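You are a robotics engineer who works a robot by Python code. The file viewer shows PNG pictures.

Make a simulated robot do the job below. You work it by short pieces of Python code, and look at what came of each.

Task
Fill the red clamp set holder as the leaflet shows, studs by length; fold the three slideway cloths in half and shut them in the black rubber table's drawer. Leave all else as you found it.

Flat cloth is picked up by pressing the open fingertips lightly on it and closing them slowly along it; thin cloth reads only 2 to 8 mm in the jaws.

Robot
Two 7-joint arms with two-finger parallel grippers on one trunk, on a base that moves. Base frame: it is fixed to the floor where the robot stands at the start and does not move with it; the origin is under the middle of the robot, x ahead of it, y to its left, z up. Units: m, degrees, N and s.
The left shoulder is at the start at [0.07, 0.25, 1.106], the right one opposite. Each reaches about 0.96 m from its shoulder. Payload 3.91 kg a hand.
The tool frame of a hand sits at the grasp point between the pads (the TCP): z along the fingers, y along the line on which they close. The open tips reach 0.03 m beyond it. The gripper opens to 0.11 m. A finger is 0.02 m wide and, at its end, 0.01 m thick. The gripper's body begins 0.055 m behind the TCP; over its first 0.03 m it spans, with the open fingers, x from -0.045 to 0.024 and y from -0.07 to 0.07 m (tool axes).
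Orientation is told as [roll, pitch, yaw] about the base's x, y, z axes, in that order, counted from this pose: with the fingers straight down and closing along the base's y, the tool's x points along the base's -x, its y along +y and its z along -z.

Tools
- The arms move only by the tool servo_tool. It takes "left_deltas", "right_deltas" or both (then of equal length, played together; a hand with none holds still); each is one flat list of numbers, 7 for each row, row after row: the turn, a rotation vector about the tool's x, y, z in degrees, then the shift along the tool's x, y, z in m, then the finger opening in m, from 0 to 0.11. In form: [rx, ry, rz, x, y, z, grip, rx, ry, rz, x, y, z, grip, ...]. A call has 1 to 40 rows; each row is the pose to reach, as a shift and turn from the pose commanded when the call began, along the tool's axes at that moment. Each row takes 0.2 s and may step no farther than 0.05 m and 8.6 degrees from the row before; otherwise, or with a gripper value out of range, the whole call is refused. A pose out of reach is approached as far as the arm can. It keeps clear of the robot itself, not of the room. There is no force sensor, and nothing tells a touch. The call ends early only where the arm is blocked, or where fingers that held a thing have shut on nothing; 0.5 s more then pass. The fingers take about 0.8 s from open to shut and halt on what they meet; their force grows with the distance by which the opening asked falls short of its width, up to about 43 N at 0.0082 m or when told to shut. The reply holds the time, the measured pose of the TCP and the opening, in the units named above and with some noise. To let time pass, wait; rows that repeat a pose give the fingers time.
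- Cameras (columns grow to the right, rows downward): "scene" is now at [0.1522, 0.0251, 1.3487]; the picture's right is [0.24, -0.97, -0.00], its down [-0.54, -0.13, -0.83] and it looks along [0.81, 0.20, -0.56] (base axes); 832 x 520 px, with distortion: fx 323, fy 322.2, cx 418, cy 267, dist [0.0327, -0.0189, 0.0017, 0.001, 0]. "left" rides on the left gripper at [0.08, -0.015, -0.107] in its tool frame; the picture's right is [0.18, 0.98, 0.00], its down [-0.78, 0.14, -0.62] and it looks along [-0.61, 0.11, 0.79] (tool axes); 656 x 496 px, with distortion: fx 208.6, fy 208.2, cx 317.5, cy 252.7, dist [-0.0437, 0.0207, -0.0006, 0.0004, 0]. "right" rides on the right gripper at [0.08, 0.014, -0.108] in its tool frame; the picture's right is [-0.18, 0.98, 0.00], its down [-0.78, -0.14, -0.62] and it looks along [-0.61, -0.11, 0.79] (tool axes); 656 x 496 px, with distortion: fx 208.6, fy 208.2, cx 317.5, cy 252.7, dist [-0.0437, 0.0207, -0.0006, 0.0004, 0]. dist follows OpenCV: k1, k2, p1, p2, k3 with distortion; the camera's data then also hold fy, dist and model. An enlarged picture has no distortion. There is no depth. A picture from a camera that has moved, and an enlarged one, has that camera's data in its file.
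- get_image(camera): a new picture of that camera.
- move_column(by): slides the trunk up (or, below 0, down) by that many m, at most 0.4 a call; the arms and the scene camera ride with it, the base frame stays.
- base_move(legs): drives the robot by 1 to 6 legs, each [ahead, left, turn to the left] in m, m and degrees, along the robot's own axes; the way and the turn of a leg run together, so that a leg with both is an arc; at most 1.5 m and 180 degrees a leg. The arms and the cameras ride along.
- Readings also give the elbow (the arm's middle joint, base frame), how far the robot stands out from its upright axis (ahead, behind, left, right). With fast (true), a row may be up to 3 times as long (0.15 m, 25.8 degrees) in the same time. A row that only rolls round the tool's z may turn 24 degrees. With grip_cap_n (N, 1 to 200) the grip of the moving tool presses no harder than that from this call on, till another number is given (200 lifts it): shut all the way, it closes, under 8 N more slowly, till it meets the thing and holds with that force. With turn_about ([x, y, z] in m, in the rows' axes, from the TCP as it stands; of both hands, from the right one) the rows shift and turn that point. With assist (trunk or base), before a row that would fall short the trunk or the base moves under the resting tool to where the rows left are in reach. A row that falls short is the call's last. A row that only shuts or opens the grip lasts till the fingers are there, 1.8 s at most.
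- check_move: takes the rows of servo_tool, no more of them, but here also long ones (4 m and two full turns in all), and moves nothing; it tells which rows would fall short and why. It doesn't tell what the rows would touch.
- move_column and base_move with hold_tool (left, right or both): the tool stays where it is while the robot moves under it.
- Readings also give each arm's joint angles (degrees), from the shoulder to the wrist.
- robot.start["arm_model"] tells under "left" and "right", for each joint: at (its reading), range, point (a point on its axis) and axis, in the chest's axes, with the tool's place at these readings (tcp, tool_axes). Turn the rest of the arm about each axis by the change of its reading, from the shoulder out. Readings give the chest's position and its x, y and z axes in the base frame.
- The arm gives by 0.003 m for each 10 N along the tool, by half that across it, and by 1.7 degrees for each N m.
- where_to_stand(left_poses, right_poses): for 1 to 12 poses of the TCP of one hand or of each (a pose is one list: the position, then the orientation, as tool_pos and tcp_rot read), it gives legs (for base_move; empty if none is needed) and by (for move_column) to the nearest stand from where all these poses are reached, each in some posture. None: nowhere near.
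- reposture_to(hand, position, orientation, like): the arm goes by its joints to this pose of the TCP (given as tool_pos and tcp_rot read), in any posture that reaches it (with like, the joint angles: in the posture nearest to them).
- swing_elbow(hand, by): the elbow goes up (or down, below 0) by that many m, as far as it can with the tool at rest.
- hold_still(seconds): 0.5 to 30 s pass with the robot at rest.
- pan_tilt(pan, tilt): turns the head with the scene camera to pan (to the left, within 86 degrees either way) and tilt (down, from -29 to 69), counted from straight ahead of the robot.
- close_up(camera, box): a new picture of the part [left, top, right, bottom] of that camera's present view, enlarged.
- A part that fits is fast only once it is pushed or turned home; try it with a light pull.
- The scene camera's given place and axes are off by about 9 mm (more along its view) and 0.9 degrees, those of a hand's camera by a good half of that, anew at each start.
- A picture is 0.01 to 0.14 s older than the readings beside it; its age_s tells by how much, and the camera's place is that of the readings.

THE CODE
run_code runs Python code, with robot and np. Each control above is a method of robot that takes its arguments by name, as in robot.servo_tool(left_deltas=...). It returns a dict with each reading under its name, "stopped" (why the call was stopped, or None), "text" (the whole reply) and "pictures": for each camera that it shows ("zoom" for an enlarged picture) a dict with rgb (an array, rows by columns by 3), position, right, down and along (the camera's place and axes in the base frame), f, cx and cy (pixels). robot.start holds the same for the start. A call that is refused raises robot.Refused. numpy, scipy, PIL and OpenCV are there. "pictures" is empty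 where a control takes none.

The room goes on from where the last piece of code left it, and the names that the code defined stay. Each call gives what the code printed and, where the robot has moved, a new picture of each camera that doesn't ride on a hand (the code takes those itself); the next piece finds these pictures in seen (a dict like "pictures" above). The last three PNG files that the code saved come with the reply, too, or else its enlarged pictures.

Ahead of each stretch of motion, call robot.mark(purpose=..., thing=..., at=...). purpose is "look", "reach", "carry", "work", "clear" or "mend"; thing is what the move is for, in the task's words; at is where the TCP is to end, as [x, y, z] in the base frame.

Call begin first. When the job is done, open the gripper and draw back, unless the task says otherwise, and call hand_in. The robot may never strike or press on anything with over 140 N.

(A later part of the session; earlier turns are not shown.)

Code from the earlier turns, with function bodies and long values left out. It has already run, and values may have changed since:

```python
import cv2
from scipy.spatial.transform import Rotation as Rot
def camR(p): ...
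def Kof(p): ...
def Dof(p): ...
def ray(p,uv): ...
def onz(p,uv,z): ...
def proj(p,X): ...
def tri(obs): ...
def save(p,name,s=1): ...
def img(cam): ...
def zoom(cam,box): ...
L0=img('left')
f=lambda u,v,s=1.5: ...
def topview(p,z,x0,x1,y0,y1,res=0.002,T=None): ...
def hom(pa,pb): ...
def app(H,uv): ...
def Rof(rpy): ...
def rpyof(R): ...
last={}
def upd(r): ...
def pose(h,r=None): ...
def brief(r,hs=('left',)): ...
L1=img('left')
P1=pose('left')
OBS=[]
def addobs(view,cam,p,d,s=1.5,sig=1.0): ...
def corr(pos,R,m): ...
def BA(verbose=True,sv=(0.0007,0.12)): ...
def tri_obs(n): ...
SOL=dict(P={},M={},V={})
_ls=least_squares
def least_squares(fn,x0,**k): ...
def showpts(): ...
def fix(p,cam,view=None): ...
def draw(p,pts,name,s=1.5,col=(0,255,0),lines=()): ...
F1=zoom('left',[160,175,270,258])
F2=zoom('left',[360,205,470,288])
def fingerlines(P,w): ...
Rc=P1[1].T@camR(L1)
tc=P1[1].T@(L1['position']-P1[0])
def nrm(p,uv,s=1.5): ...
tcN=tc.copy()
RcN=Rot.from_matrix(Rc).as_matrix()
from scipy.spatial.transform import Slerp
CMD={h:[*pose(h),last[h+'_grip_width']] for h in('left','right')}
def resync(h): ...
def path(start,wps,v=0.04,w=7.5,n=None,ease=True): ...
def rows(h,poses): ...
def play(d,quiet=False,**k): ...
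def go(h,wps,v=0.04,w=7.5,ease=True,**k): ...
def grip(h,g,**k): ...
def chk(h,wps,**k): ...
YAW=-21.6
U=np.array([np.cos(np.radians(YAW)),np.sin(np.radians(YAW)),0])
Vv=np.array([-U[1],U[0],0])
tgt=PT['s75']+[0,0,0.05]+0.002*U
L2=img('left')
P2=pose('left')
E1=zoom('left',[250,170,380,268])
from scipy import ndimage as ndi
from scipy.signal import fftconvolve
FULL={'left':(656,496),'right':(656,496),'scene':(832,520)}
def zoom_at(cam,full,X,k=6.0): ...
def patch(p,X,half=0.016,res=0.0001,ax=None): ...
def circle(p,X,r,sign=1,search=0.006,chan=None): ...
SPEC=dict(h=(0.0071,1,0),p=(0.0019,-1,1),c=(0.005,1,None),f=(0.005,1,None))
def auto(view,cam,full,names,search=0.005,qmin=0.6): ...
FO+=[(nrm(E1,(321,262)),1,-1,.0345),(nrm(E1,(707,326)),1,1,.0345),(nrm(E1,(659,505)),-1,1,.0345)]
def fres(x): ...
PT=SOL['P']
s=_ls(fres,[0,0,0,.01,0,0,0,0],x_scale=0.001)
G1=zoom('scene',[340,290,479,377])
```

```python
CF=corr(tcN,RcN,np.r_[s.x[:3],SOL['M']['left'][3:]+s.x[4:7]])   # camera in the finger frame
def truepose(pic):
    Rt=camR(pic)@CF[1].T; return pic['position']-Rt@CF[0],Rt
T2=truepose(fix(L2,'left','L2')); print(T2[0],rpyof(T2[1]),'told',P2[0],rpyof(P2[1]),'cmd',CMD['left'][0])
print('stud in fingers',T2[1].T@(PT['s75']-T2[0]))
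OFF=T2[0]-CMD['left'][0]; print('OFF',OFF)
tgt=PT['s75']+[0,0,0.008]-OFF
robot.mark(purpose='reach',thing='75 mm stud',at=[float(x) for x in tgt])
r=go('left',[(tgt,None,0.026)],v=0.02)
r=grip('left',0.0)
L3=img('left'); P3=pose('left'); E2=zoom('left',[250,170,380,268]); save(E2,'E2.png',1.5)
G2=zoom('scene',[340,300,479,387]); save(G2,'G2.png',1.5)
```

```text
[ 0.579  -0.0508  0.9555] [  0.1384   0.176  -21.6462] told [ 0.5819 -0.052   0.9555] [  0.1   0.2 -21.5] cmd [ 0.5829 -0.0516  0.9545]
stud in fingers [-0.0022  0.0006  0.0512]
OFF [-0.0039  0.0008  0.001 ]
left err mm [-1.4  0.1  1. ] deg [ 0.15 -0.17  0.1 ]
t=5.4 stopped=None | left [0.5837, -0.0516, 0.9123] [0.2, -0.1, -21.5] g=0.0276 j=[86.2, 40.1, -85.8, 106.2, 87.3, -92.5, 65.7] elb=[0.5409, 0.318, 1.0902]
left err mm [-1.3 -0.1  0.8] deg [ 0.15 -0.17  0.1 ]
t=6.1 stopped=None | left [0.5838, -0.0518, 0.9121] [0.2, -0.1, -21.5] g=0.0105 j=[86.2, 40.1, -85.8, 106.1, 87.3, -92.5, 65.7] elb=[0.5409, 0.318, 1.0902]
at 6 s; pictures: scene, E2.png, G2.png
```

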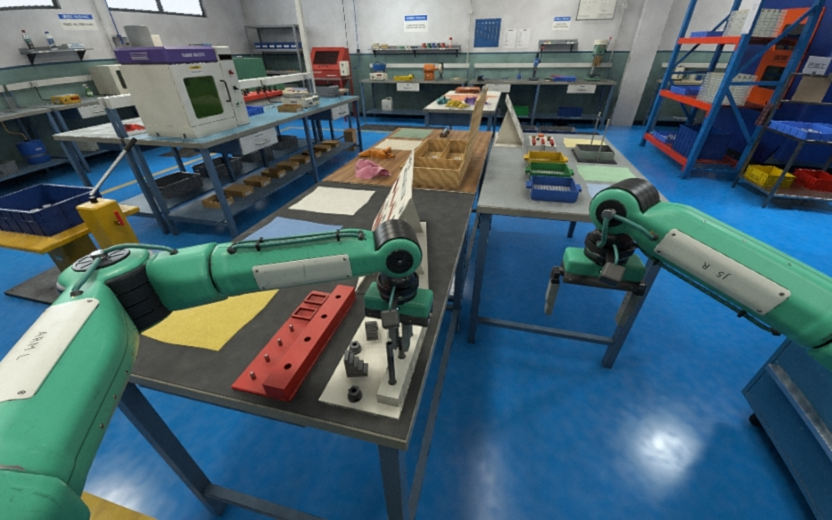

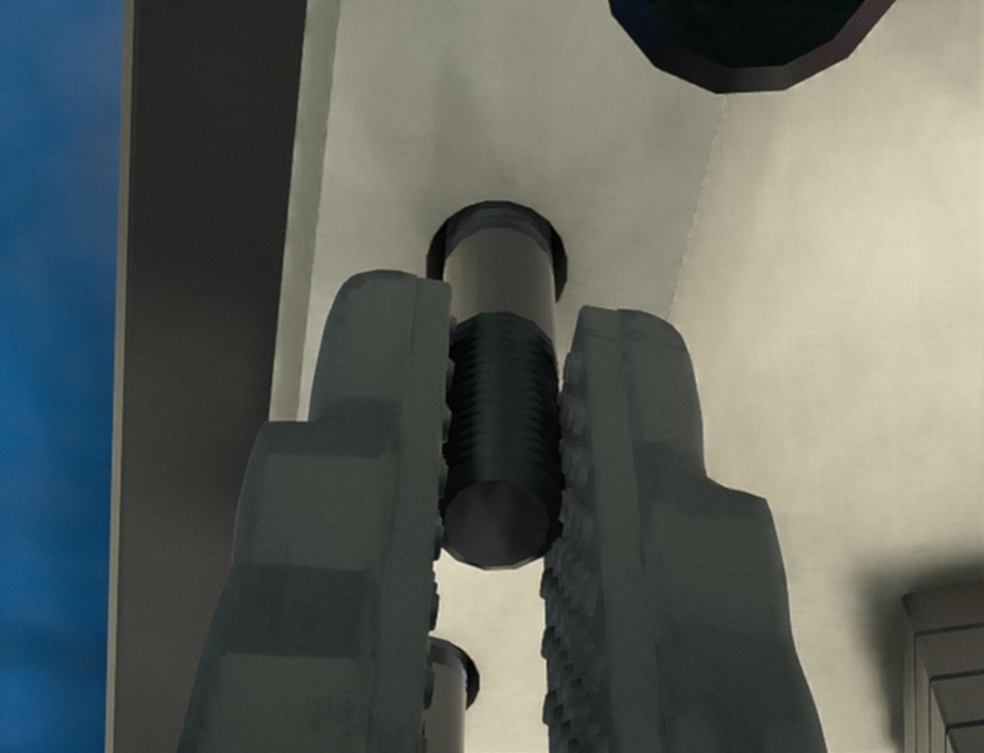

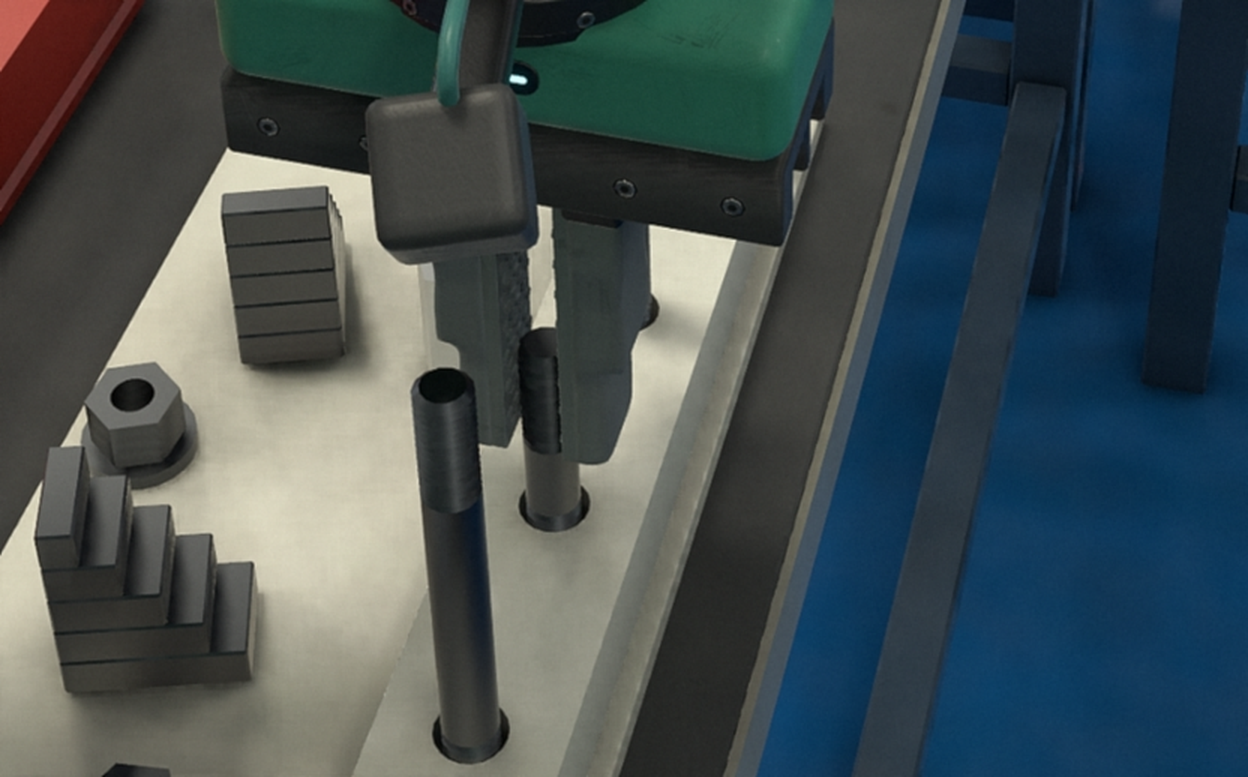

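```python
auto('L3','left',L3,['h150','h125','h100','p2','p3','p4','f1','f2'])
BA(False); PT=SOL['P']
T3=truepose(fix(L3,'left','L3')); print(T3[0],rpyof(T3[1]),'told',P3[0]); 
top=onz(fix(E2,'left','L3'),f(496,522),PT['s75'][2]); print('top',top,PT['s75'],'in fingers',T3[1].T@(top-T3[0]))
bot=PT['s75']-[0,0,0.075]
OFF=bot-CMD['left'][0]
tgt=PT['h75']+[0,0,0.008]-OFF
robot.mark(purpose='carry',thing='75 mm stud',at=[float(x) for x in tgt-[0,0,0.04]])
c=CMD['left'][0]
r=go('left',[(c+[0,0,0.04],None,0,0.02),(c+[0,0,0.065]+0.005*Vv,None,0,0.03),(c+[0,0,0.072]+0.04*Vv+0.005*U,),(tgt+[0,0,0.025]-0.01*Vv-0.007*U,),(tgt,None,0,0.02)])
L4=img('left'); P4=pose('left'); S4=img('scene')
E3=zoom_at('left',L4,PT['h75']+[0,0,0.02]); save(E3,'E3.png',1.5)
G3=zoom_at('scene',S4,PT['h75']+[0,0,0.02]); save(G3,'G3.png',1.5)
```

```text
h150 [0.14 0.13] r 7.01 q 1.00; h125 [0.14 0.19] r 7.01 q 1.00; h100 [0.27 0.27] r 7.01 q 1.00; p2 [0.09 0.27] r 2.01 q 1.00; p3 [0.02 0.16] r 2.00 q 1.00; f1 [0.2  0.05] r 5.08 q 1.00; f2 [ 0.16 -0.05] r 5.11 q 0.89; 
[ 0.5806 -0.0505  0.9122] [  0.218   -0.0309 -21.6013] told [ 0.5838 -0.0518  0.9121]
top [ 0.5811 -0.0506  0.9044] [ 0.5811 -0.0508  0.9044] in fingers [-0.0005  0.0001  0.0079]
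left err mm [-1.7 -0.6  1.2] deg [ 0.06 -0.13  0.1 ]
t=9.5 stopped=None | left [0.7769, 0.083, 0.9548] [0.1, -0.1, -21.5] g=0.0105 j=[89.7, 46.4, -83.2, 76.8, 87.9, -96.0, 30.0] elb=[0.527, 0.36, 1.1089]
at 10 s; pictures: scene, auto.png, E3.png, G3.png
```

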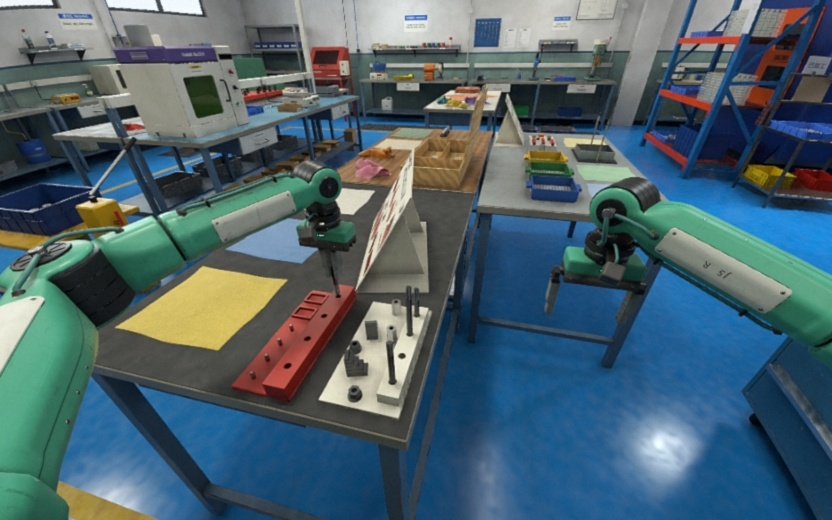

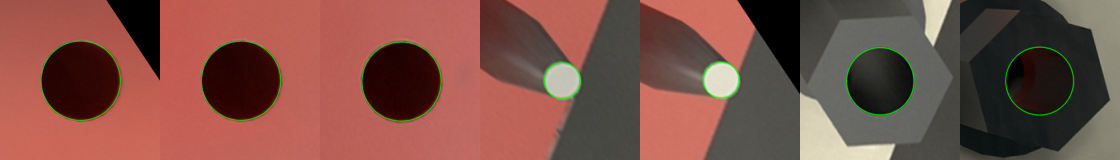

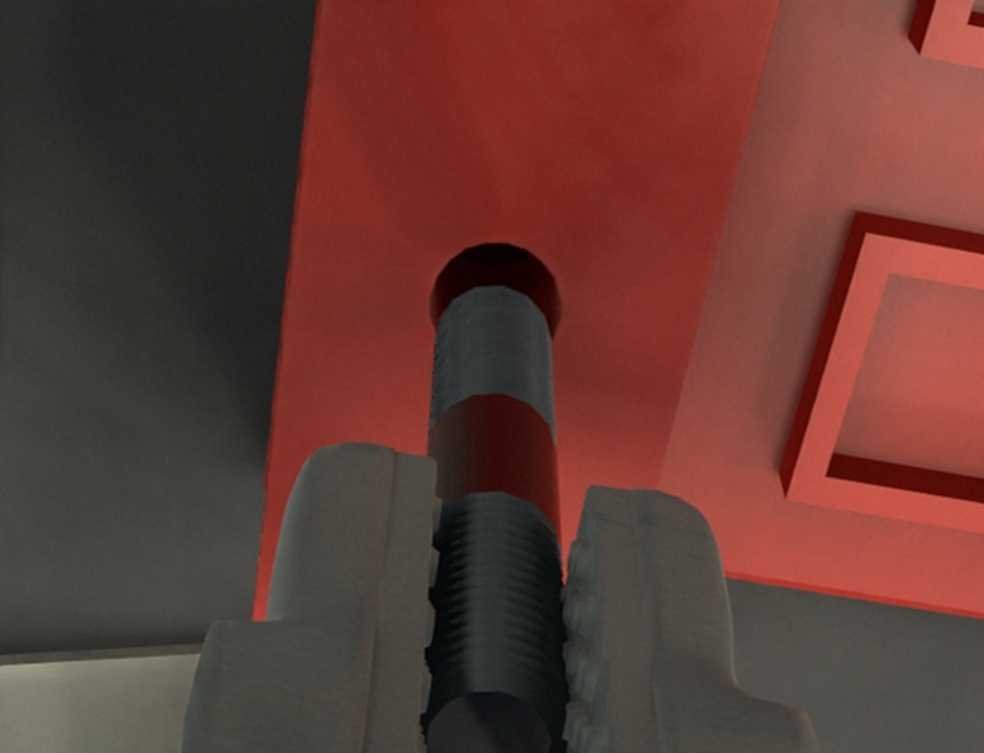

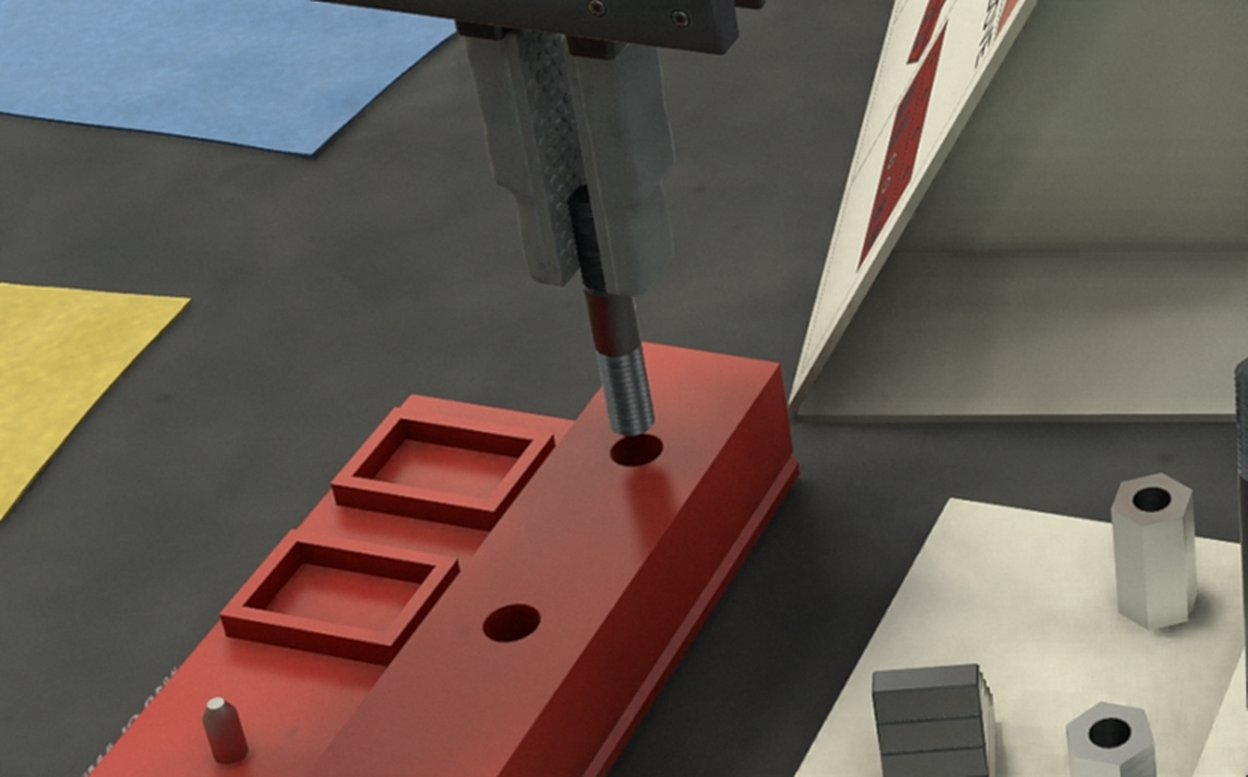

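```python
auto('L4','left',L4,['h125','h100','p1','c1'])
auto('S4','scene',S4,['h150','h125','h100','h75','p1','p2','p3','p4','c1','c2','f1','f2'])
X,rad,ql,v=circle(fix(E3,'left'),PT['h75'],0.007,1,0.004,0); print('h75 in L4',(X-PT['h75'])*1000,rad,ql)
addobs('L4','left',E3,{'h75':tuple(proj(fix(E3,'left'),X)[0])},s=1,sig=1.5)
BA(False); PT=SOL['P']
def ring(c,r,R=np.eye(3),n=37):
    t=np.linspace(0,2*np.pi,n); return np.array(c)+(np.c_[np.cos(t),np.sin(t),0*t]*r)@R.T
def held(Tg,T,X): return T[0]+(np.array(X)-Tg[0])@Tg[1]@T[1].T
T3=truepose(fix(L3,'left','L3')); T4=truepose(fix(L4,'left','L4'))
b=held(T3,T4,PT['s75']-[0,0,0.075]); print('bottom - hole mm',(b-PT['h75'])*1000,rpyof(T4[1]))
ls=[held(T3,T4,ring(PT['s75']-[0,0,d],0.006)) for d in (0.074,0.05)]+[(ring(PT['h75'],0.007),(0,255,255))]
draw(fix(E3,'left','L4'),[],'E3.png',lines=ls); draw(fix(G3,'scene','S4'),[],'G3.png',lines=ls)
K4=zoom_at('left',L4,(PT['k1nb']+PT['k2ff'])/2,k=4.5); save(K4,'K4.png',1.5)
```

```text
h100 [0.41 0.03] r 7.01 q 0.99; p1 [0.1  0.14] r 2.01 q 1.00; c1 [ 0.3  -0.61] r 5.10 q 1.00; 
h150 [-0.09  0.49] r 6.94 q 1.00; h125 [-0.1   0.48] r 6.96 q 1.00; h100 [-0.02  0.49] r 6.94 q 1.00; h75 [-0.06  0.49] r 6.95 q 0.92; p1 [-0.03  0.47] r 2.02 q 1.00; p2 [-0.12  0.43] r 2.04 q 0.99; p3 [-0.   0.5] r 2.02 q 1.00; p4 [-0.16  0.45] r 2.03 q 1.00; c1 [0.01 0.44] r 4.98 q 1.00; c2 [0.06 0.5 ] r 4.99 q 1.00; f1 [-0.06  0.43] r 5.03 q 1.00; f2 [-0.24  0.37] r 5.05 q 1.00; 
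h75 in L4 [ 0.3297 -0.0894  0.    ] 0.007029009476641841 0.6666666666666667
bottom - hole mm [-0.1999 -0.5613  7.8981] [  0.2     -0.0746 -21.64  ]
at 10 s; pictures: E3.png, G3.png, K4.png
```

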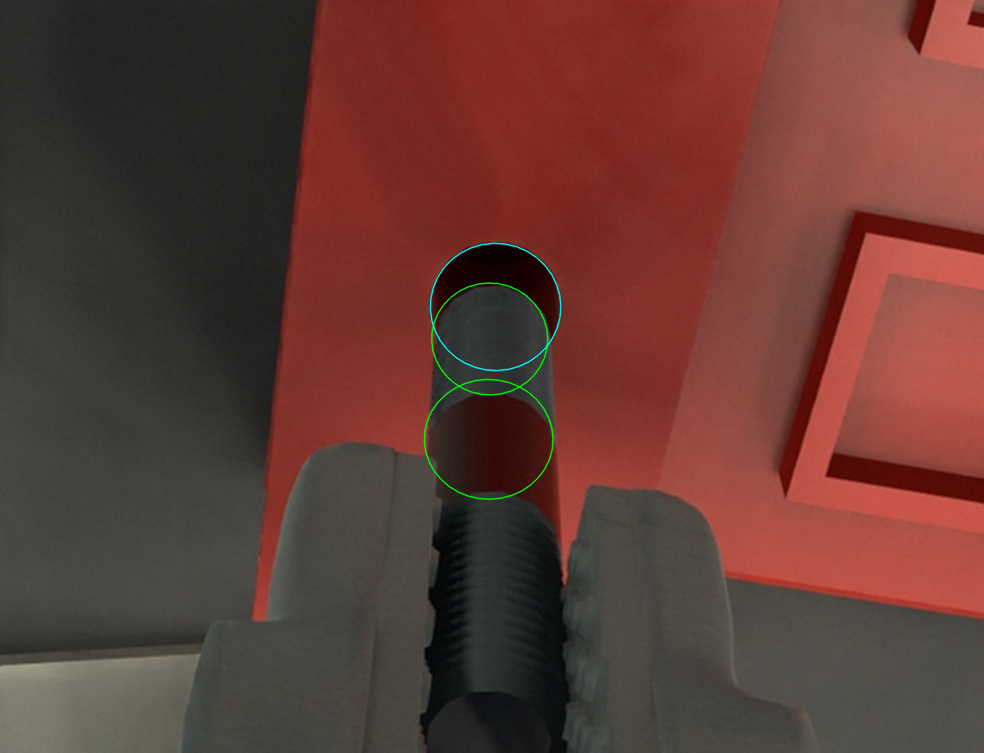

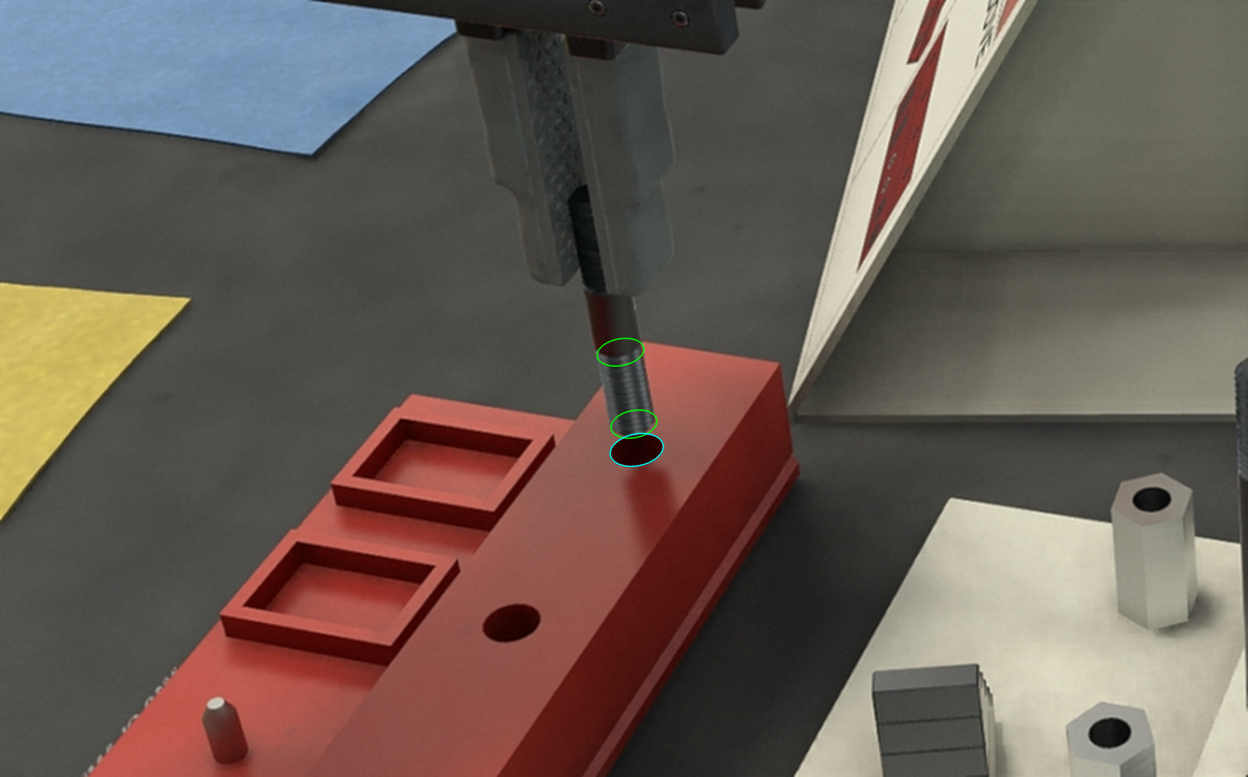

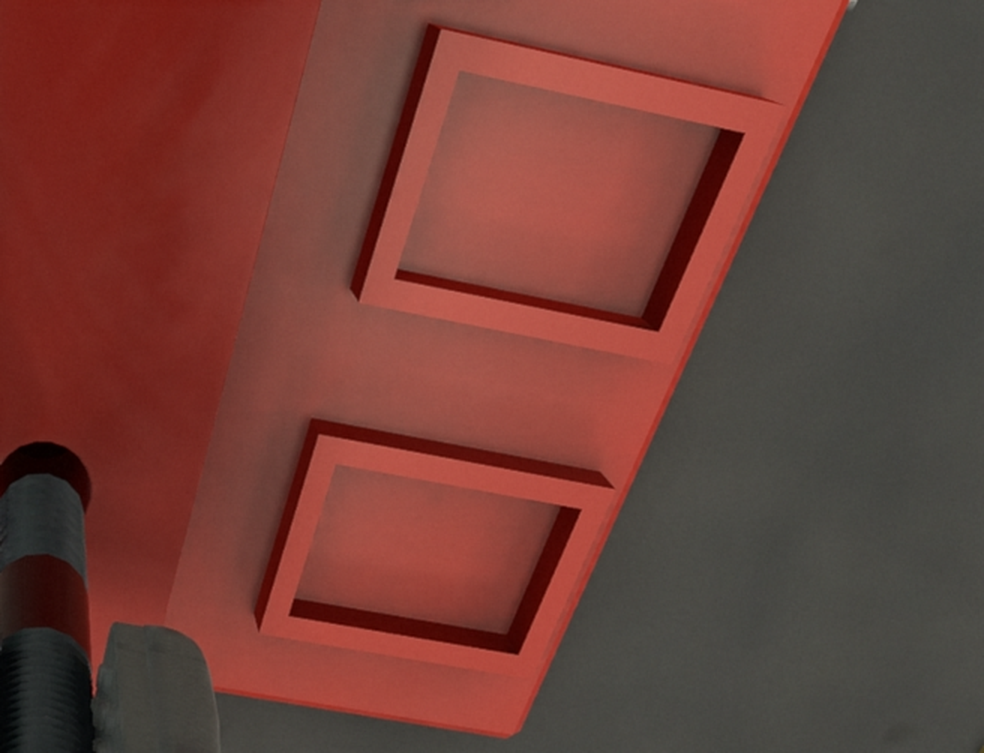

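```python
OBS[:]=[o for o in OBS if not(o[0]=='L1' and o[1][0]=='k')]
addobs('L4','left',K4,dict(k2nb=(459,71),k2nf=(745,133),k2ff=(659,331),k2fb=(394,279),k1nb=(335,465),k1nf=(582,509),k1ff=(518,654),k1fb=(288,615)))
addobs('S4','scene',G3,dict(k1ff=(402,419),k1fb=(538,434),k1nb=(487,498),k1nf=(350,477),k2ff=(296,541),k2fb=(435,566),k2nb=(385,632),k2nf=(242,604)),sig=1.5)
c=CMD['left'][0]-0.0002*U+0.0003*Vv
r=go('left',[(c-[0,0,0.004],None,0,0.005),(c-[0,0,0.014],None,0,0.007),(c-[0,0,0.0425],None,0,0.012)])
L5=img('left'); S5=img('scene')
save(zoom_at('scene',S5,PT['h75']+[0,0,0.02]),'G.png',1.0)
```

```text
left err mm [-1.4  0.1  3.7] deg [ 0.02 -0.22  0.1 ]
t=11.1 stopped=None | left [0.7771, 0.084, 0.9148] [0.1, -0.2, -21.5] g=0.0105 j=[87.9, 46.7, -85.9, 76.9, 87.7, -91.9, 29.9] elb=[0.5261, 0.362, 1.094]
at 11 s; pictures: scene, G.png
```

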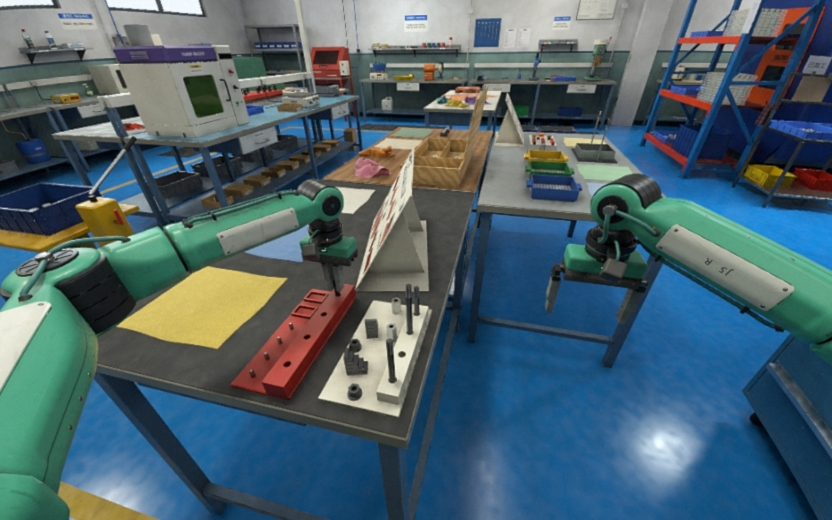

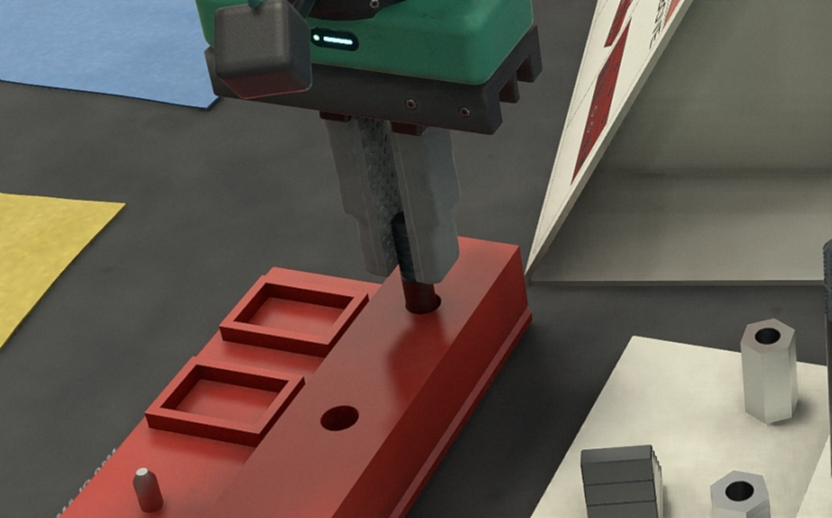

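```python
BA(False); PT=SOL['P']
HOLE_D=0.032
OFF=np.array([-0.0045,0.0009,0.001])
c=CMD['left'][0]
robot.mark(purpose='clear',thing='75 mm stud',at=[float(x) for x in c+[0,0,0.04]])
play({'left':[(c+[0,0,0.002],CMD['left'][1],0.0)]+[(c+[0,0,0.002],CMD['left'][1],0.03)]},quiet=True) if False else None
r=grip('left',0.032,quiet=True)
tgt=PT['s100']+[0,0,0.006]-OFF
robot.mark(purpose='reach',thing='100 mm stud',at=[float(x) for x in tgt])
r=go('left',[(c+[0,0,0.035],None,0.032,0.025),(c+[0,0,0.06]-0.03*Vv,),(tgt+[0,0,0.052]+0.025*Vv,),(tgt+[0,0,0.035],None,0.032,0.025),(tgt,None,0.028,0.02)])
L6=img('left'); E=zoom('left',[250,170,380,268]); save(E,'E.png',1.5)
auto('L6','left',L6,['h150','h125','h100','p2','p3','p4','f1','f2','c2'])
BA(False); PT=SOL['P']; T6=truepose(fix(L6,'left','L6')); print('OFF',T6[0]-CMD['left'][0],'stud in fingers',T6[1].T@(PT['s100']-T6[0]))
draw(fix(E,'left','L6'),[],'E.png',lines=[ring(PT['s100'],0.005),ring(PT['s100']-[0,0,0.07],0.006)])
```

```text
left err mm [-1.5 -0.6  2. ] deg [-0.22 -0.02  0.1 ]
t=14.1 stopped=None | left [0.6951, -0.0957, 0.9365] [-0.2, -0.1, -21.5] g=0.0285 j=[89.0, 30.3, -84.7, 80.6, 88.2, -94.1, 50.0] elb=[0.554, 0.251, 1.1009]
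h100 [0.16 0.03] r 7.02 q 1.00; f1 [ 0.17 -0.04] r 5.12 q 1.00; c2 [ 0.2  -0.01] r 5.12 q 0.88; 
OFF [-0.0047  0.0007  0.0022] stud in fingers [-0.0001  0.0003  0.0072]
at 14 s; pictures: scene, auto.png, E.png
```

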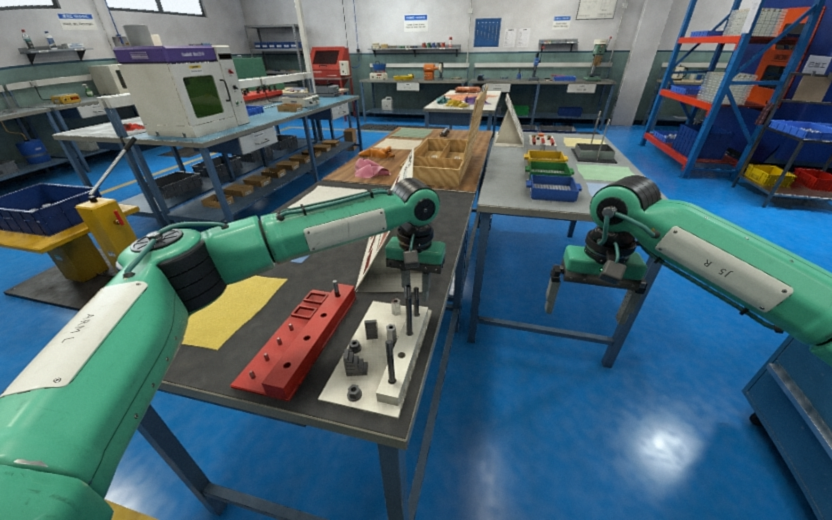

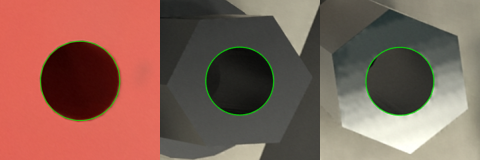

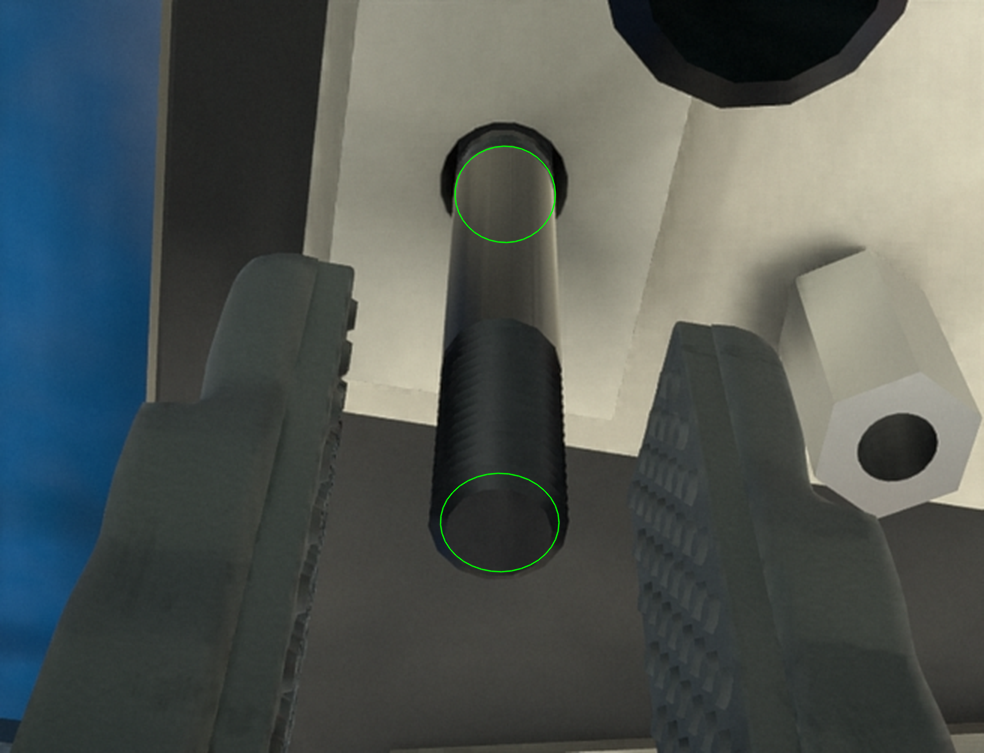

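```python
addobs('L6','left',E,dict(s100=(498,531)))
BA(False); PT=SOL['P']
r=grip('left',0.0)
L7=img('left'); auto('L7','left',L7,['h100','f1','c2','c1']); BA(False); PT=SOL['P']
Tg=truepose(fix(L7,'left','L7')); print('stud in fingers',Tg[1].T@(PT['s100']-Tg[0]))
c=CMD['left'][0]; bot=PT['s100']-[0,0,0.100]
OFFH=np.array([-0.0047,0.0006,0.0012])  # true - commanded over the holder
tgt=PT['h100']+[0,0,0.008]-(bot-Tg[0])-OFFH
robot.mark(purpose='carry',thing='100 mm stud',at=[float(x) for x in tgt-[0,0,0.04]])
r=go('left',[(c+[0,0,0.04],None,0,0.02),(c+[0,0,0.062]+0.005*Vv,None,0,0.03),(c+[0,0,0.068]+0.04*Vv,),(tgt+[0,0,0.025]-0.015*Vv+0.003*U,),(tgt,None,0,0.02)])
def hover_check(tag,hole,botpt,Tg,lnames,snames):
    Lh=img('left'); Sh=img('scene')
    Eh=zoom_at('left',Lh,PT[hole]+[0,0,0.02]); Gh=zoom_at('scene',Sh,PT[hole]+[0,0,0.02])
    auto('L'+tag,'left',Lh,lnames); auto('S'+tag,'scene',Sh,snames)
    X,rad,ql,v=circle(fix(Eh,'left'),PT[hole],0.007,1,0.003,0); print(hole,'in hand cam',(X-PT[hole])*1000,rad,ql)
    if ql>0.4: addobs('L'+tag,'left',Eh,{hole:tuple(proj(fix(Eh,'left'),X)[0])},s=1,sig=1.5)
    BA(False)
    T=truepose(fix(Lh,'left','L'+tag)); b=held(Tg,T,botpt); d=b-PT[hole]; print('bottom - hole u,v,z mm',np.round(np.array([d@U,d@Vv,d[2]])*1000,2),rpyof(T[1]),'OFF',T[0]-CMD['left'][0])
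    ls=[held(Tg,T,ring(botpt+[0,0,d],0.006)) for d in (0.0012,)]+[(ring(PT[hole],0.007),(0,255,255))]
    a=draw(fix(Eh,'left','L'+tag),[],None,s=2,lines=ls); b=draw(fix(Gh,'scene','S'+tag),[],None,s=3,lines=ls)
    def crop(im,p,s):
        u,v=((proj(p,PT[hole]+[0,0,0.004])[0]+.5)*s).astype(int); im=np.pad(im,((300,300),(300,300),(0,0))); return im[v+50:v+550,u+50:u+550]
    save(np.hstack([crop(a,fix(Eh,'left','L'+tag),2),crop(b,fix(Gh,'scene','S'+tag),3)]),'hover.png')
    return d
d=hover_check('8','h100',bot,Tg,['h150','h125','p1','p2','p3','c1','c2','f1'],['h150','h125','h100','p1','p2','p3','p4','c1','c2','f1','f2'])
```

```text
left err mm [-1.4 -0.7  2. ] deg [-0.22 -0.02  0.1 ]
t=14.9 stopped=None | left [0.6952, -0.0958, 0.9365] [-0.2, -0.1, -21.5] g=0.0108 j=[89.0, 30.2, -84.7, 80.6, 88.2, -94.2, 50.0] elb=[0.5541, 0.25, 1.101]
h100 [0.08 0.06] r 7.01 q 1.00; f1 [ 0.07 -0.01] r 5.11 q 1.00; c2 [ 0.11 -0.03] r 5.12 q 0.88; c1 [ 0.3  -0.11] r 5.09 q 1.00; 
stud in fingers [-0.0008  0.0004  0.0072]
left err mm [-1.1 -0.1  1. ] deg [-0.04 -0.09  0.1 ]
t=17.3 stopped=None | left [0.7124, 0.1096, 0.9789] [0.0, -0.1, -21.5] g=0.0108 j=[92.1, 54.9, -83.2, 92.1, 91.3, -98.3, 37.1] elb=[0.5001, 0.413, 1.1171]
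h125 [0.1  0.21] r 6.99 q 0.97; p1 [-0.01  0.17] r 2.04 q 1.00; p2 [-0.01  0.21] r 2.01 q 1.00; p3 [0.04 0.19] r 1.99 q 1.00; c1 [0.08 0.11] r 5.06 q 1.00; c2 [0.14 0.11] r 5.09 q 1.00; f1 [0.12 0.18] r 5.11 q 0.68; 
h150 [0.01 0.36] r 6.95 q 1.00; h125 [-0.1   0.28] r 6.95 q 1.00; h100 [-0.17  0.26] r 6.96 q 0.97; p1 [0.04 0.34] r 2.02 q 1.00; p2 [-0.05  0.3 ] r 2.02 q 1.00; p3 [0.01 0.31] r 2.01 q 1.00; p4 [-0.08  0.3 ] r 2.02 q 1.00; c1 [-0.    0.33] r 4.99 q 0.97; c2 [0.08 0.32] r 4.98 q 1.00; f1 [-0.08  0.28] r 4.99 q 1.00; f2 [-0.19  0.25] r 5.05 q 1.00; 
h100 in hand cam [0.0354 0.1663 0.    ] 0.007028249491854955 0.6805555555555556
bottom - hole u,v,z mm [0.5  1.01 7.9 ] [  0.0556  -0.0351 -21.5974] OFF [-0.0039  0.001   0.001 ]
at 17 s; pictures: scene, auto.png, hover.png
```

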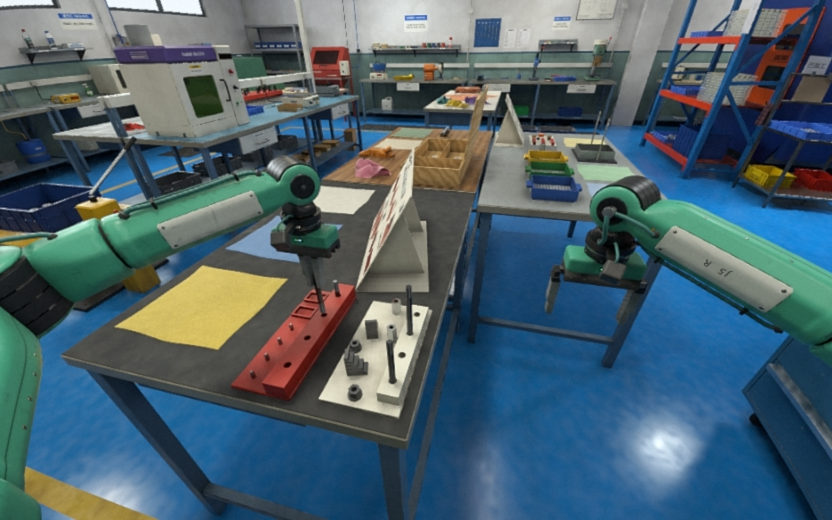

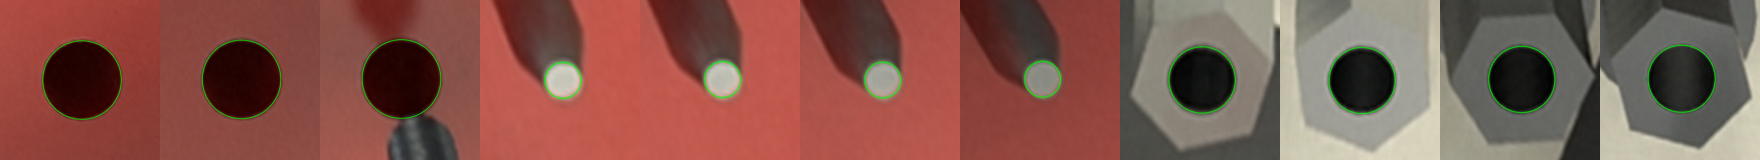

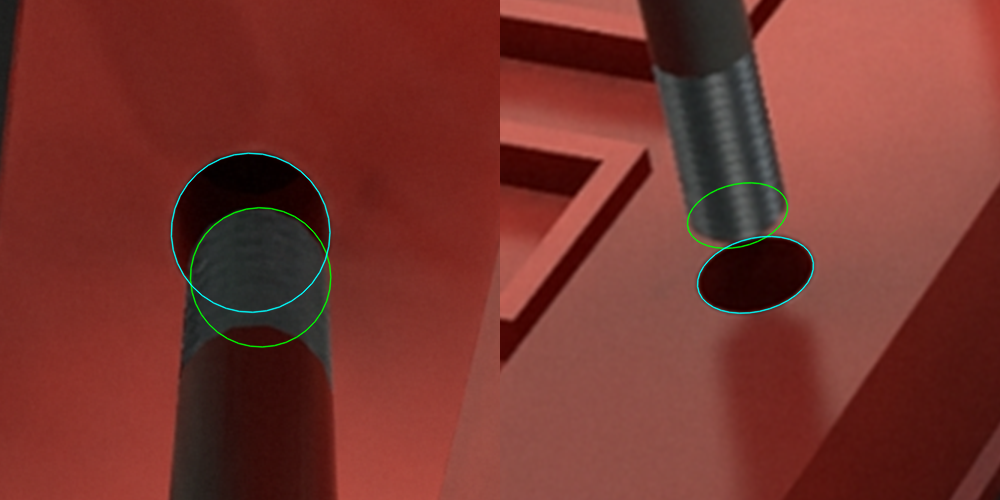

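```python
def insert(du,dv,dz,g=0):
    c=CMD['left'][0]+du*U+dv*Vv
    return go('left',[(c-[0,0,0.003],None,g,0.004),(c-[0,0,0.014],None,g,0.007),(c-[0,0,dz],None,g,0.012)])
r=insert(-0.0005,-0.00085,0.0402)
ez=last['left_tool_pos'][2]-CMD['left'][0][2]
assert ez<0.003 and not r['stopped']
c=CMD['left'][0]
robot.mark(purpose='clear',thing='100 mm stud',at=[float(x) for x in c+[0,0,0.04]])
r=grip('left',0.032,quiet=True)
OFF=np.array([-0.004,0.0009,0.001])
tgt=PT['s125']+[0,0,0.004]-OFF
robot.mark(purpose='reach',thing='125 mm stud',at=[float(x) for x in tgt])
r=go('left',[(c+[0,0,0.035],None,0.032,0.025),(c+[0,0,0.06]-0.03*U-0.01*Vv,),(tgt+[0,0,0.05]+0.03*Vv+0.012*U,),(tgt+[0,0,0.036],None,0.032,0.025),(tgt,None,0.028,0.02)])
def at_stud(tag,n,names,L):
    Lh=img('left'); E=zoom('left',[250,170,380,268])
    auto('L'+tag,'left',Lh,names); BA(False); T=truepose(fix(Lh,'left','L'+tag)); print('OFF',T[0]-CMD['left'][0],'stud in fingers',T[1].T@(PT[n]-T[0]))
    draw(fix(E,'left','L'+tag),[],'E.png',lines=[ring(PT[n],0.0046),ring(PT[n]-[0,0,L-0.025],0.006)]); return E
E=at_stud('9','s125',['h150','h125','p2','p3','p4','f1','f2'],0.125)
```

```text
left err mm [-1.1 -0.9  1.2] deg [-0.04 -0.09  0.1 ]
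t=19.0 stopped=None | left [0.7116, 0.1082, 0.9389] [0.0, -0.1, -21.5] g=0.0108 j=[88.4, 55.3, -83.9, 93.0, 89.1, -94.7, 37.4] elb=[0.499, 0.415, 1.1009]
left err mm [-1.4 -0.2  0.9] deg [ 0.19 -0.07  0.2 ]
t=23.2 stopped=None | left [0.5282, -0.0303, 0.9582] [0.2, 0.0, -21.4] g=0.0288 j=[90.2, 43.3, -83.1, 116.6, 92.9, -96.3, 73.4] elb=[0.534, 0.339, 1.1101]
h150 [-0.65 -0.28] r 6.98 q 1.00; h125 [-0.79 -0.28] r 6.97 q 1.00; p2 [-0.89 -0.38] r 2.00 q 1.00; p3 [-0.73 -0.43] r 2.01 q 1.00; p4 [-0.63 -0.42] r 2.00 q 1.00; f1 [-0.81 -0.06] r 5.04 q 1.00; f2 [-0.52 -0.  ] r 5.07 q 1.00; 
OFF [-0.0037  0.0011  0.0009] stud in fingers [ 0.0001 -0.0003  0.004 ]
at 23 s; pictures: scene, auto.png, E.png
```

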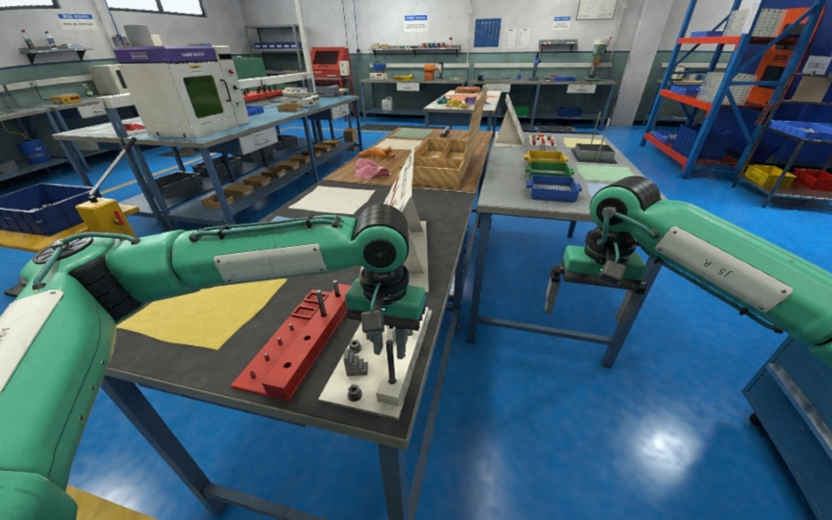

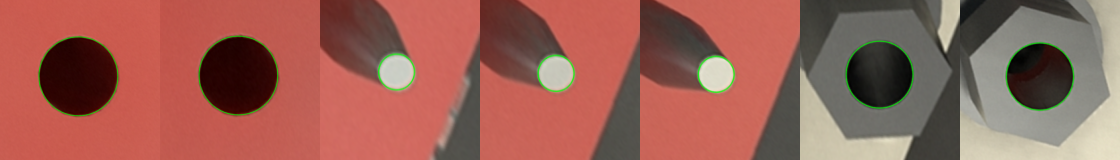

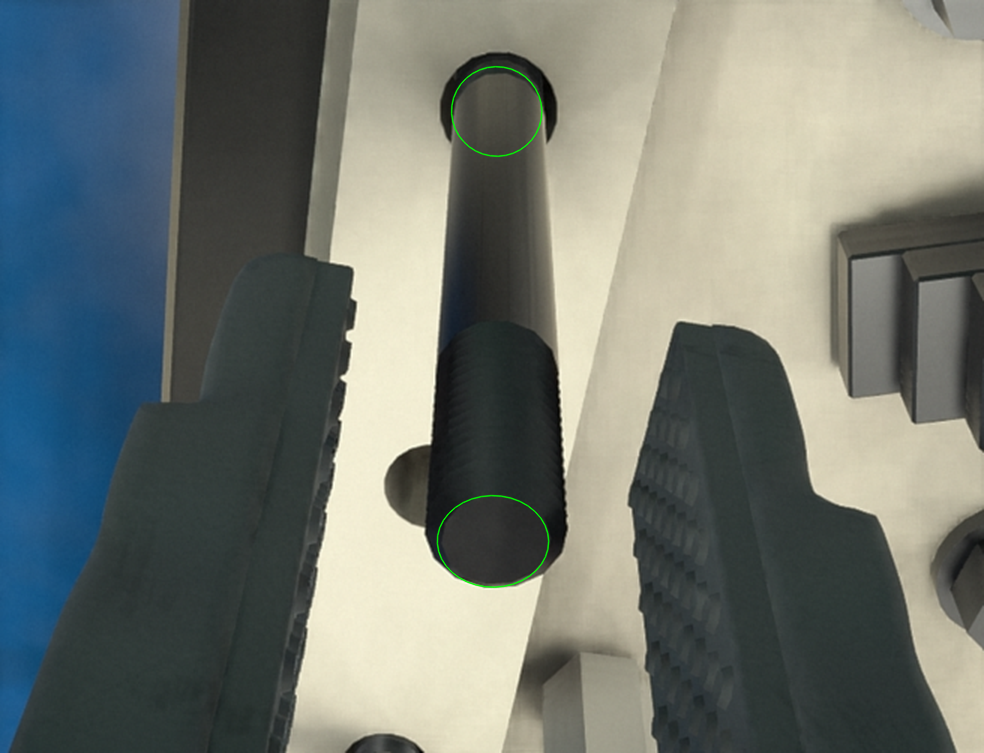

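```python
addobs('L9','left',E,dict(s125=(496,541)))
r=grip('left',0.0)
L7=img('left'); auto('L10','left',L7,['h150','h125','p3','p4','f1','f2']); BA(False); PT=SOL['P']
Tg=truepose(fix(L7,'left','L10')); print('stud in fingers',Tg[1].T@(PT['s125']-Tg[0]))
c=CMD['left'][0]; bot=PT['s125']-[0,0,0.125]
OFFH=np.array([-0.0039,0.0010,0.001])
tgt=PT['h125']+[0,0,0.008]-(bot-Tg[0])-OFFH
robot.mark(purpose='carry',thing='125 mm stud',at=[float(x) for x in tgt-[0,0,0.04]])
r=go('left',[(c+[0,0,0.04],None,0,0.02),(c+[0,0,0.064]+0.005*Vv,None,0,0.03),(c+[0,0,0.072]+0.035*Vv+0.01*U,),(tgt+[0,0,0.027]-0.015*Vv-0.005*U,),(tgt,None,0,0.02)])
d=hover_check('11','h125',bot,Tg,['h150','p1','p2','p3','p4','c2','f1','f2'],['h150','h125','p1','p2','p3','p4','c1','c2','f1','f2'])
```

```text
left err mm [-1.4 -0.3  1. ] deg [ 0.19 -0.07  0.2 ]
t=23.8 stopped=None | left [0.5282, -0.0304, 0.9583] [0.2, 0.0, -21.4] g=0.0111 j=[90.2, 43.3, -83.1, 116.6, 93.0, -96.3, 73.3] elb=[0.534, 0.339, 1.1101]
h150 [-0.43 -0.18] r 6.99 q 1.00; h125 [-0.55 -0.15] r 6.98 q 1.00; p3 [-0.52 -0.27] r 2.01 q 1.00; p4 [-0.45 -0.26] r 2.00 q 1.00; f1 [-0.57 -0.02] r 5.05 q 1.00; f2 [-0.37  0.04] r 5.06 q 1.00; 
stud in fingers [ 0.0002 -0.      0.0041]
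left err mm [-1.6 -0.6  1.1] deg [ 0.19 -0.07  0.2 ]
t=26.8 stopped=None | left [0.6477, 0.1345, 1.0008] [0.2, 0.0, -21.4] g=0.0111 j=[93.0, 62.2, -80.7, 105.3, 94.2, -101.0, 43.4] elb=[0.4711, 0.4551, 1.1209]
h150 [-0.16  0.14] r 6.98 q 0.99; p1 [-0.36  0.06] r 2.03 q 1.00; p2 [-0.36 -0.01] r 2.03 q 1.00; p3 [-0.33  0.  ] r 2.02 q 1.00; p4 [-0.29  0.01] r 2.00 q 1.00; c2 [-0.24  0.19] r 5.05 q 1.00; f1 [-0.29  0.12] r 5.09 q 0.85; f2 [-0.12  0.12] r 5.11 q 0.79; 
h150 [-0.02  0.2 ] r 6.95 q 1.00; h125 [0.04 0.17] r 6.96 q 0.85; p1 [0.12 0.21] r 2.04 q 1.00; p2 [-0.02  0.14] r 2.03 q 1.00; p3 [0.05 0.18] r 2.02 q 1.00; p4 [-0.07  0.17] r 2.03 q 1.00; c1 [0.08 0.17] r 4.97 q 0.99; c2 [0.02 0.18] r 4.98 q 1.00; f1 [0.06 0.15] r 5.02 q 1.00; f2 [-0.11  0.14] r 5.06 q 1.00; 
h125 in hand cam [-0.2451  0.0396  0.    ] 0.007020862622608323 0.6666666666666667
bottom - hole u,v,z mm [ 0.35 -0.62  8.19] [  0.2592   0.0071 -21.5521] OFF [-0.0038  0.0003  0.0011]
at 27 s; pictures: scene, auto.png, hover.png
```

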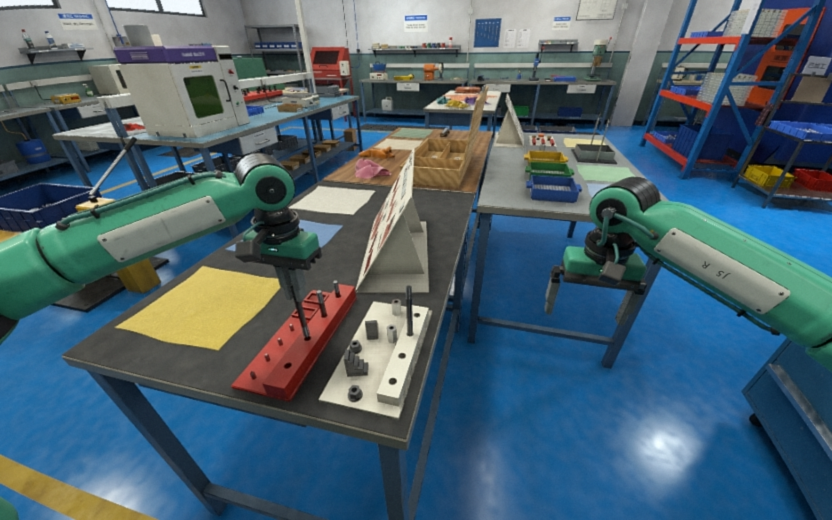

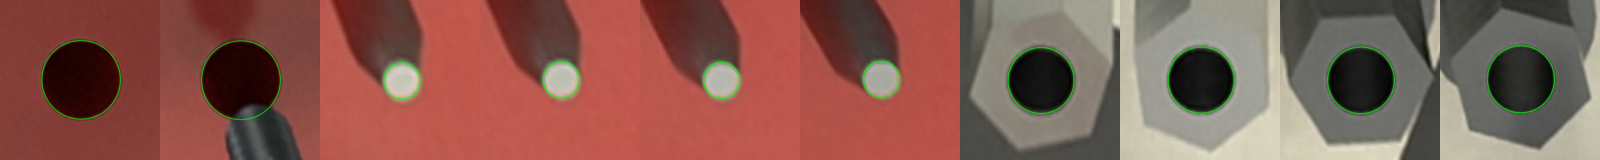

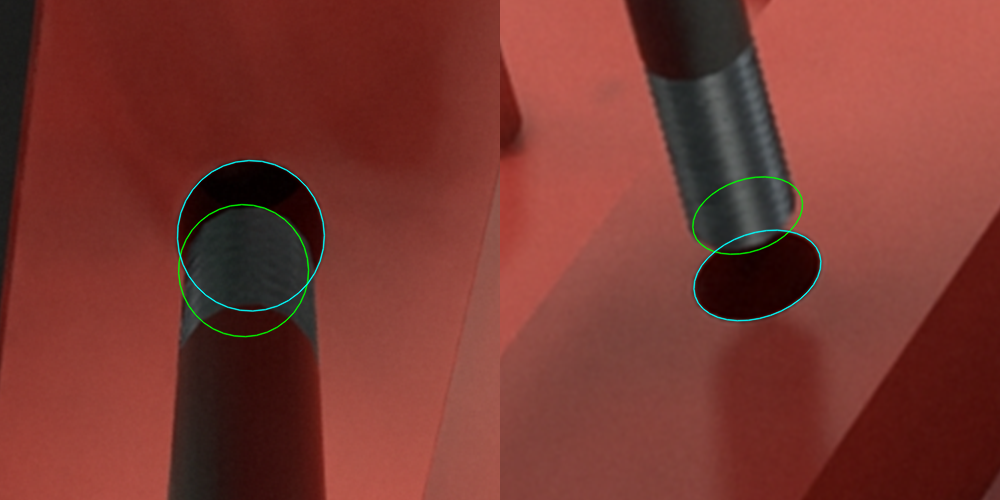

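```python
r=insert(-0.0003,0.0002,0.0405)
ez=last['left_tool_pos'][2]-CMD['left'][0][2]
assert ez<0.003 and not r['stopped']
c=CMD['left'][0]
robot.mark(purpose='clear',thing='125 mm stud',at=[float(x) for x in c+[0,0,0.04]])
r=grip('left',0.032,quiet=True)
OFF=np.array([-0.0042,0.0009,0.0012])
tgt=PT['s150']+[0,0,0.002]-OFF
robot.mark(purpose='reach',thing='150 mm stud',at=[float(x) for x in tgt])
r=go('left',[(c+[0,0,0.035],None,0.032,0.025),(c+[0,0,0.06]-0.03*Vv+0.008*U,),(tgt+[0,0,0.05]+0.03*Vv-0.008*U,),(tgt+[0,0,0.038],None,0.032,0.025),(tgt,None,0.028,0.02)])
E=at_stud('12','s150',['h150','p2','p3','p4','f1','f2','c2','c1'],0.15)
```

```text
left err mm [-1.2  0.   1.3] deg [ 0.19 -0.07  0.2 ]
t=28.3 stopped=None | left [0.6479, 0.1354, 0.9605] [0.2, 0.0, -21.4] g=0.0111 j=[89.0, 63.0, -81.8, 106.3, 91.3, -97.1, 43.2] elb=[0.4682, 0.459, 1.1069]
left err mm [-1.2 -0.1  1.7] deg [-0.2  -0.24  0.2 ]
t=32.1 stopped=None | left [0.6404, -0.0735, 0.9811] [-0.1, -0.3, -21.4] g=0.0291 j=[92.2, 35.3, -83.0, 93.3, 91.8, -97.8, 58.1] elb=[0.5489, 0.2849, 1.1211]
h150 [-0.1 -0.1] r 7.01 q 1.00; p2 [-5.21  1.89] r 1.43 q 0.42; p3 [-0.08 -0.1 ] r 2.00 q 1.00; f1 [-0.06 -0.12] r 5.09 q 1.00; c2 [-0.05 -0.15] r 5.07 q 1.00; c1 [4.76 1.93] r 4.87 q 0.33; 
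OFF [-0.0036  0.0009  0.0015] stud in fingers [ 0.0006 -0.0002  0.0023]
at 32 s; pictures: scene, auto.png, E.png
```

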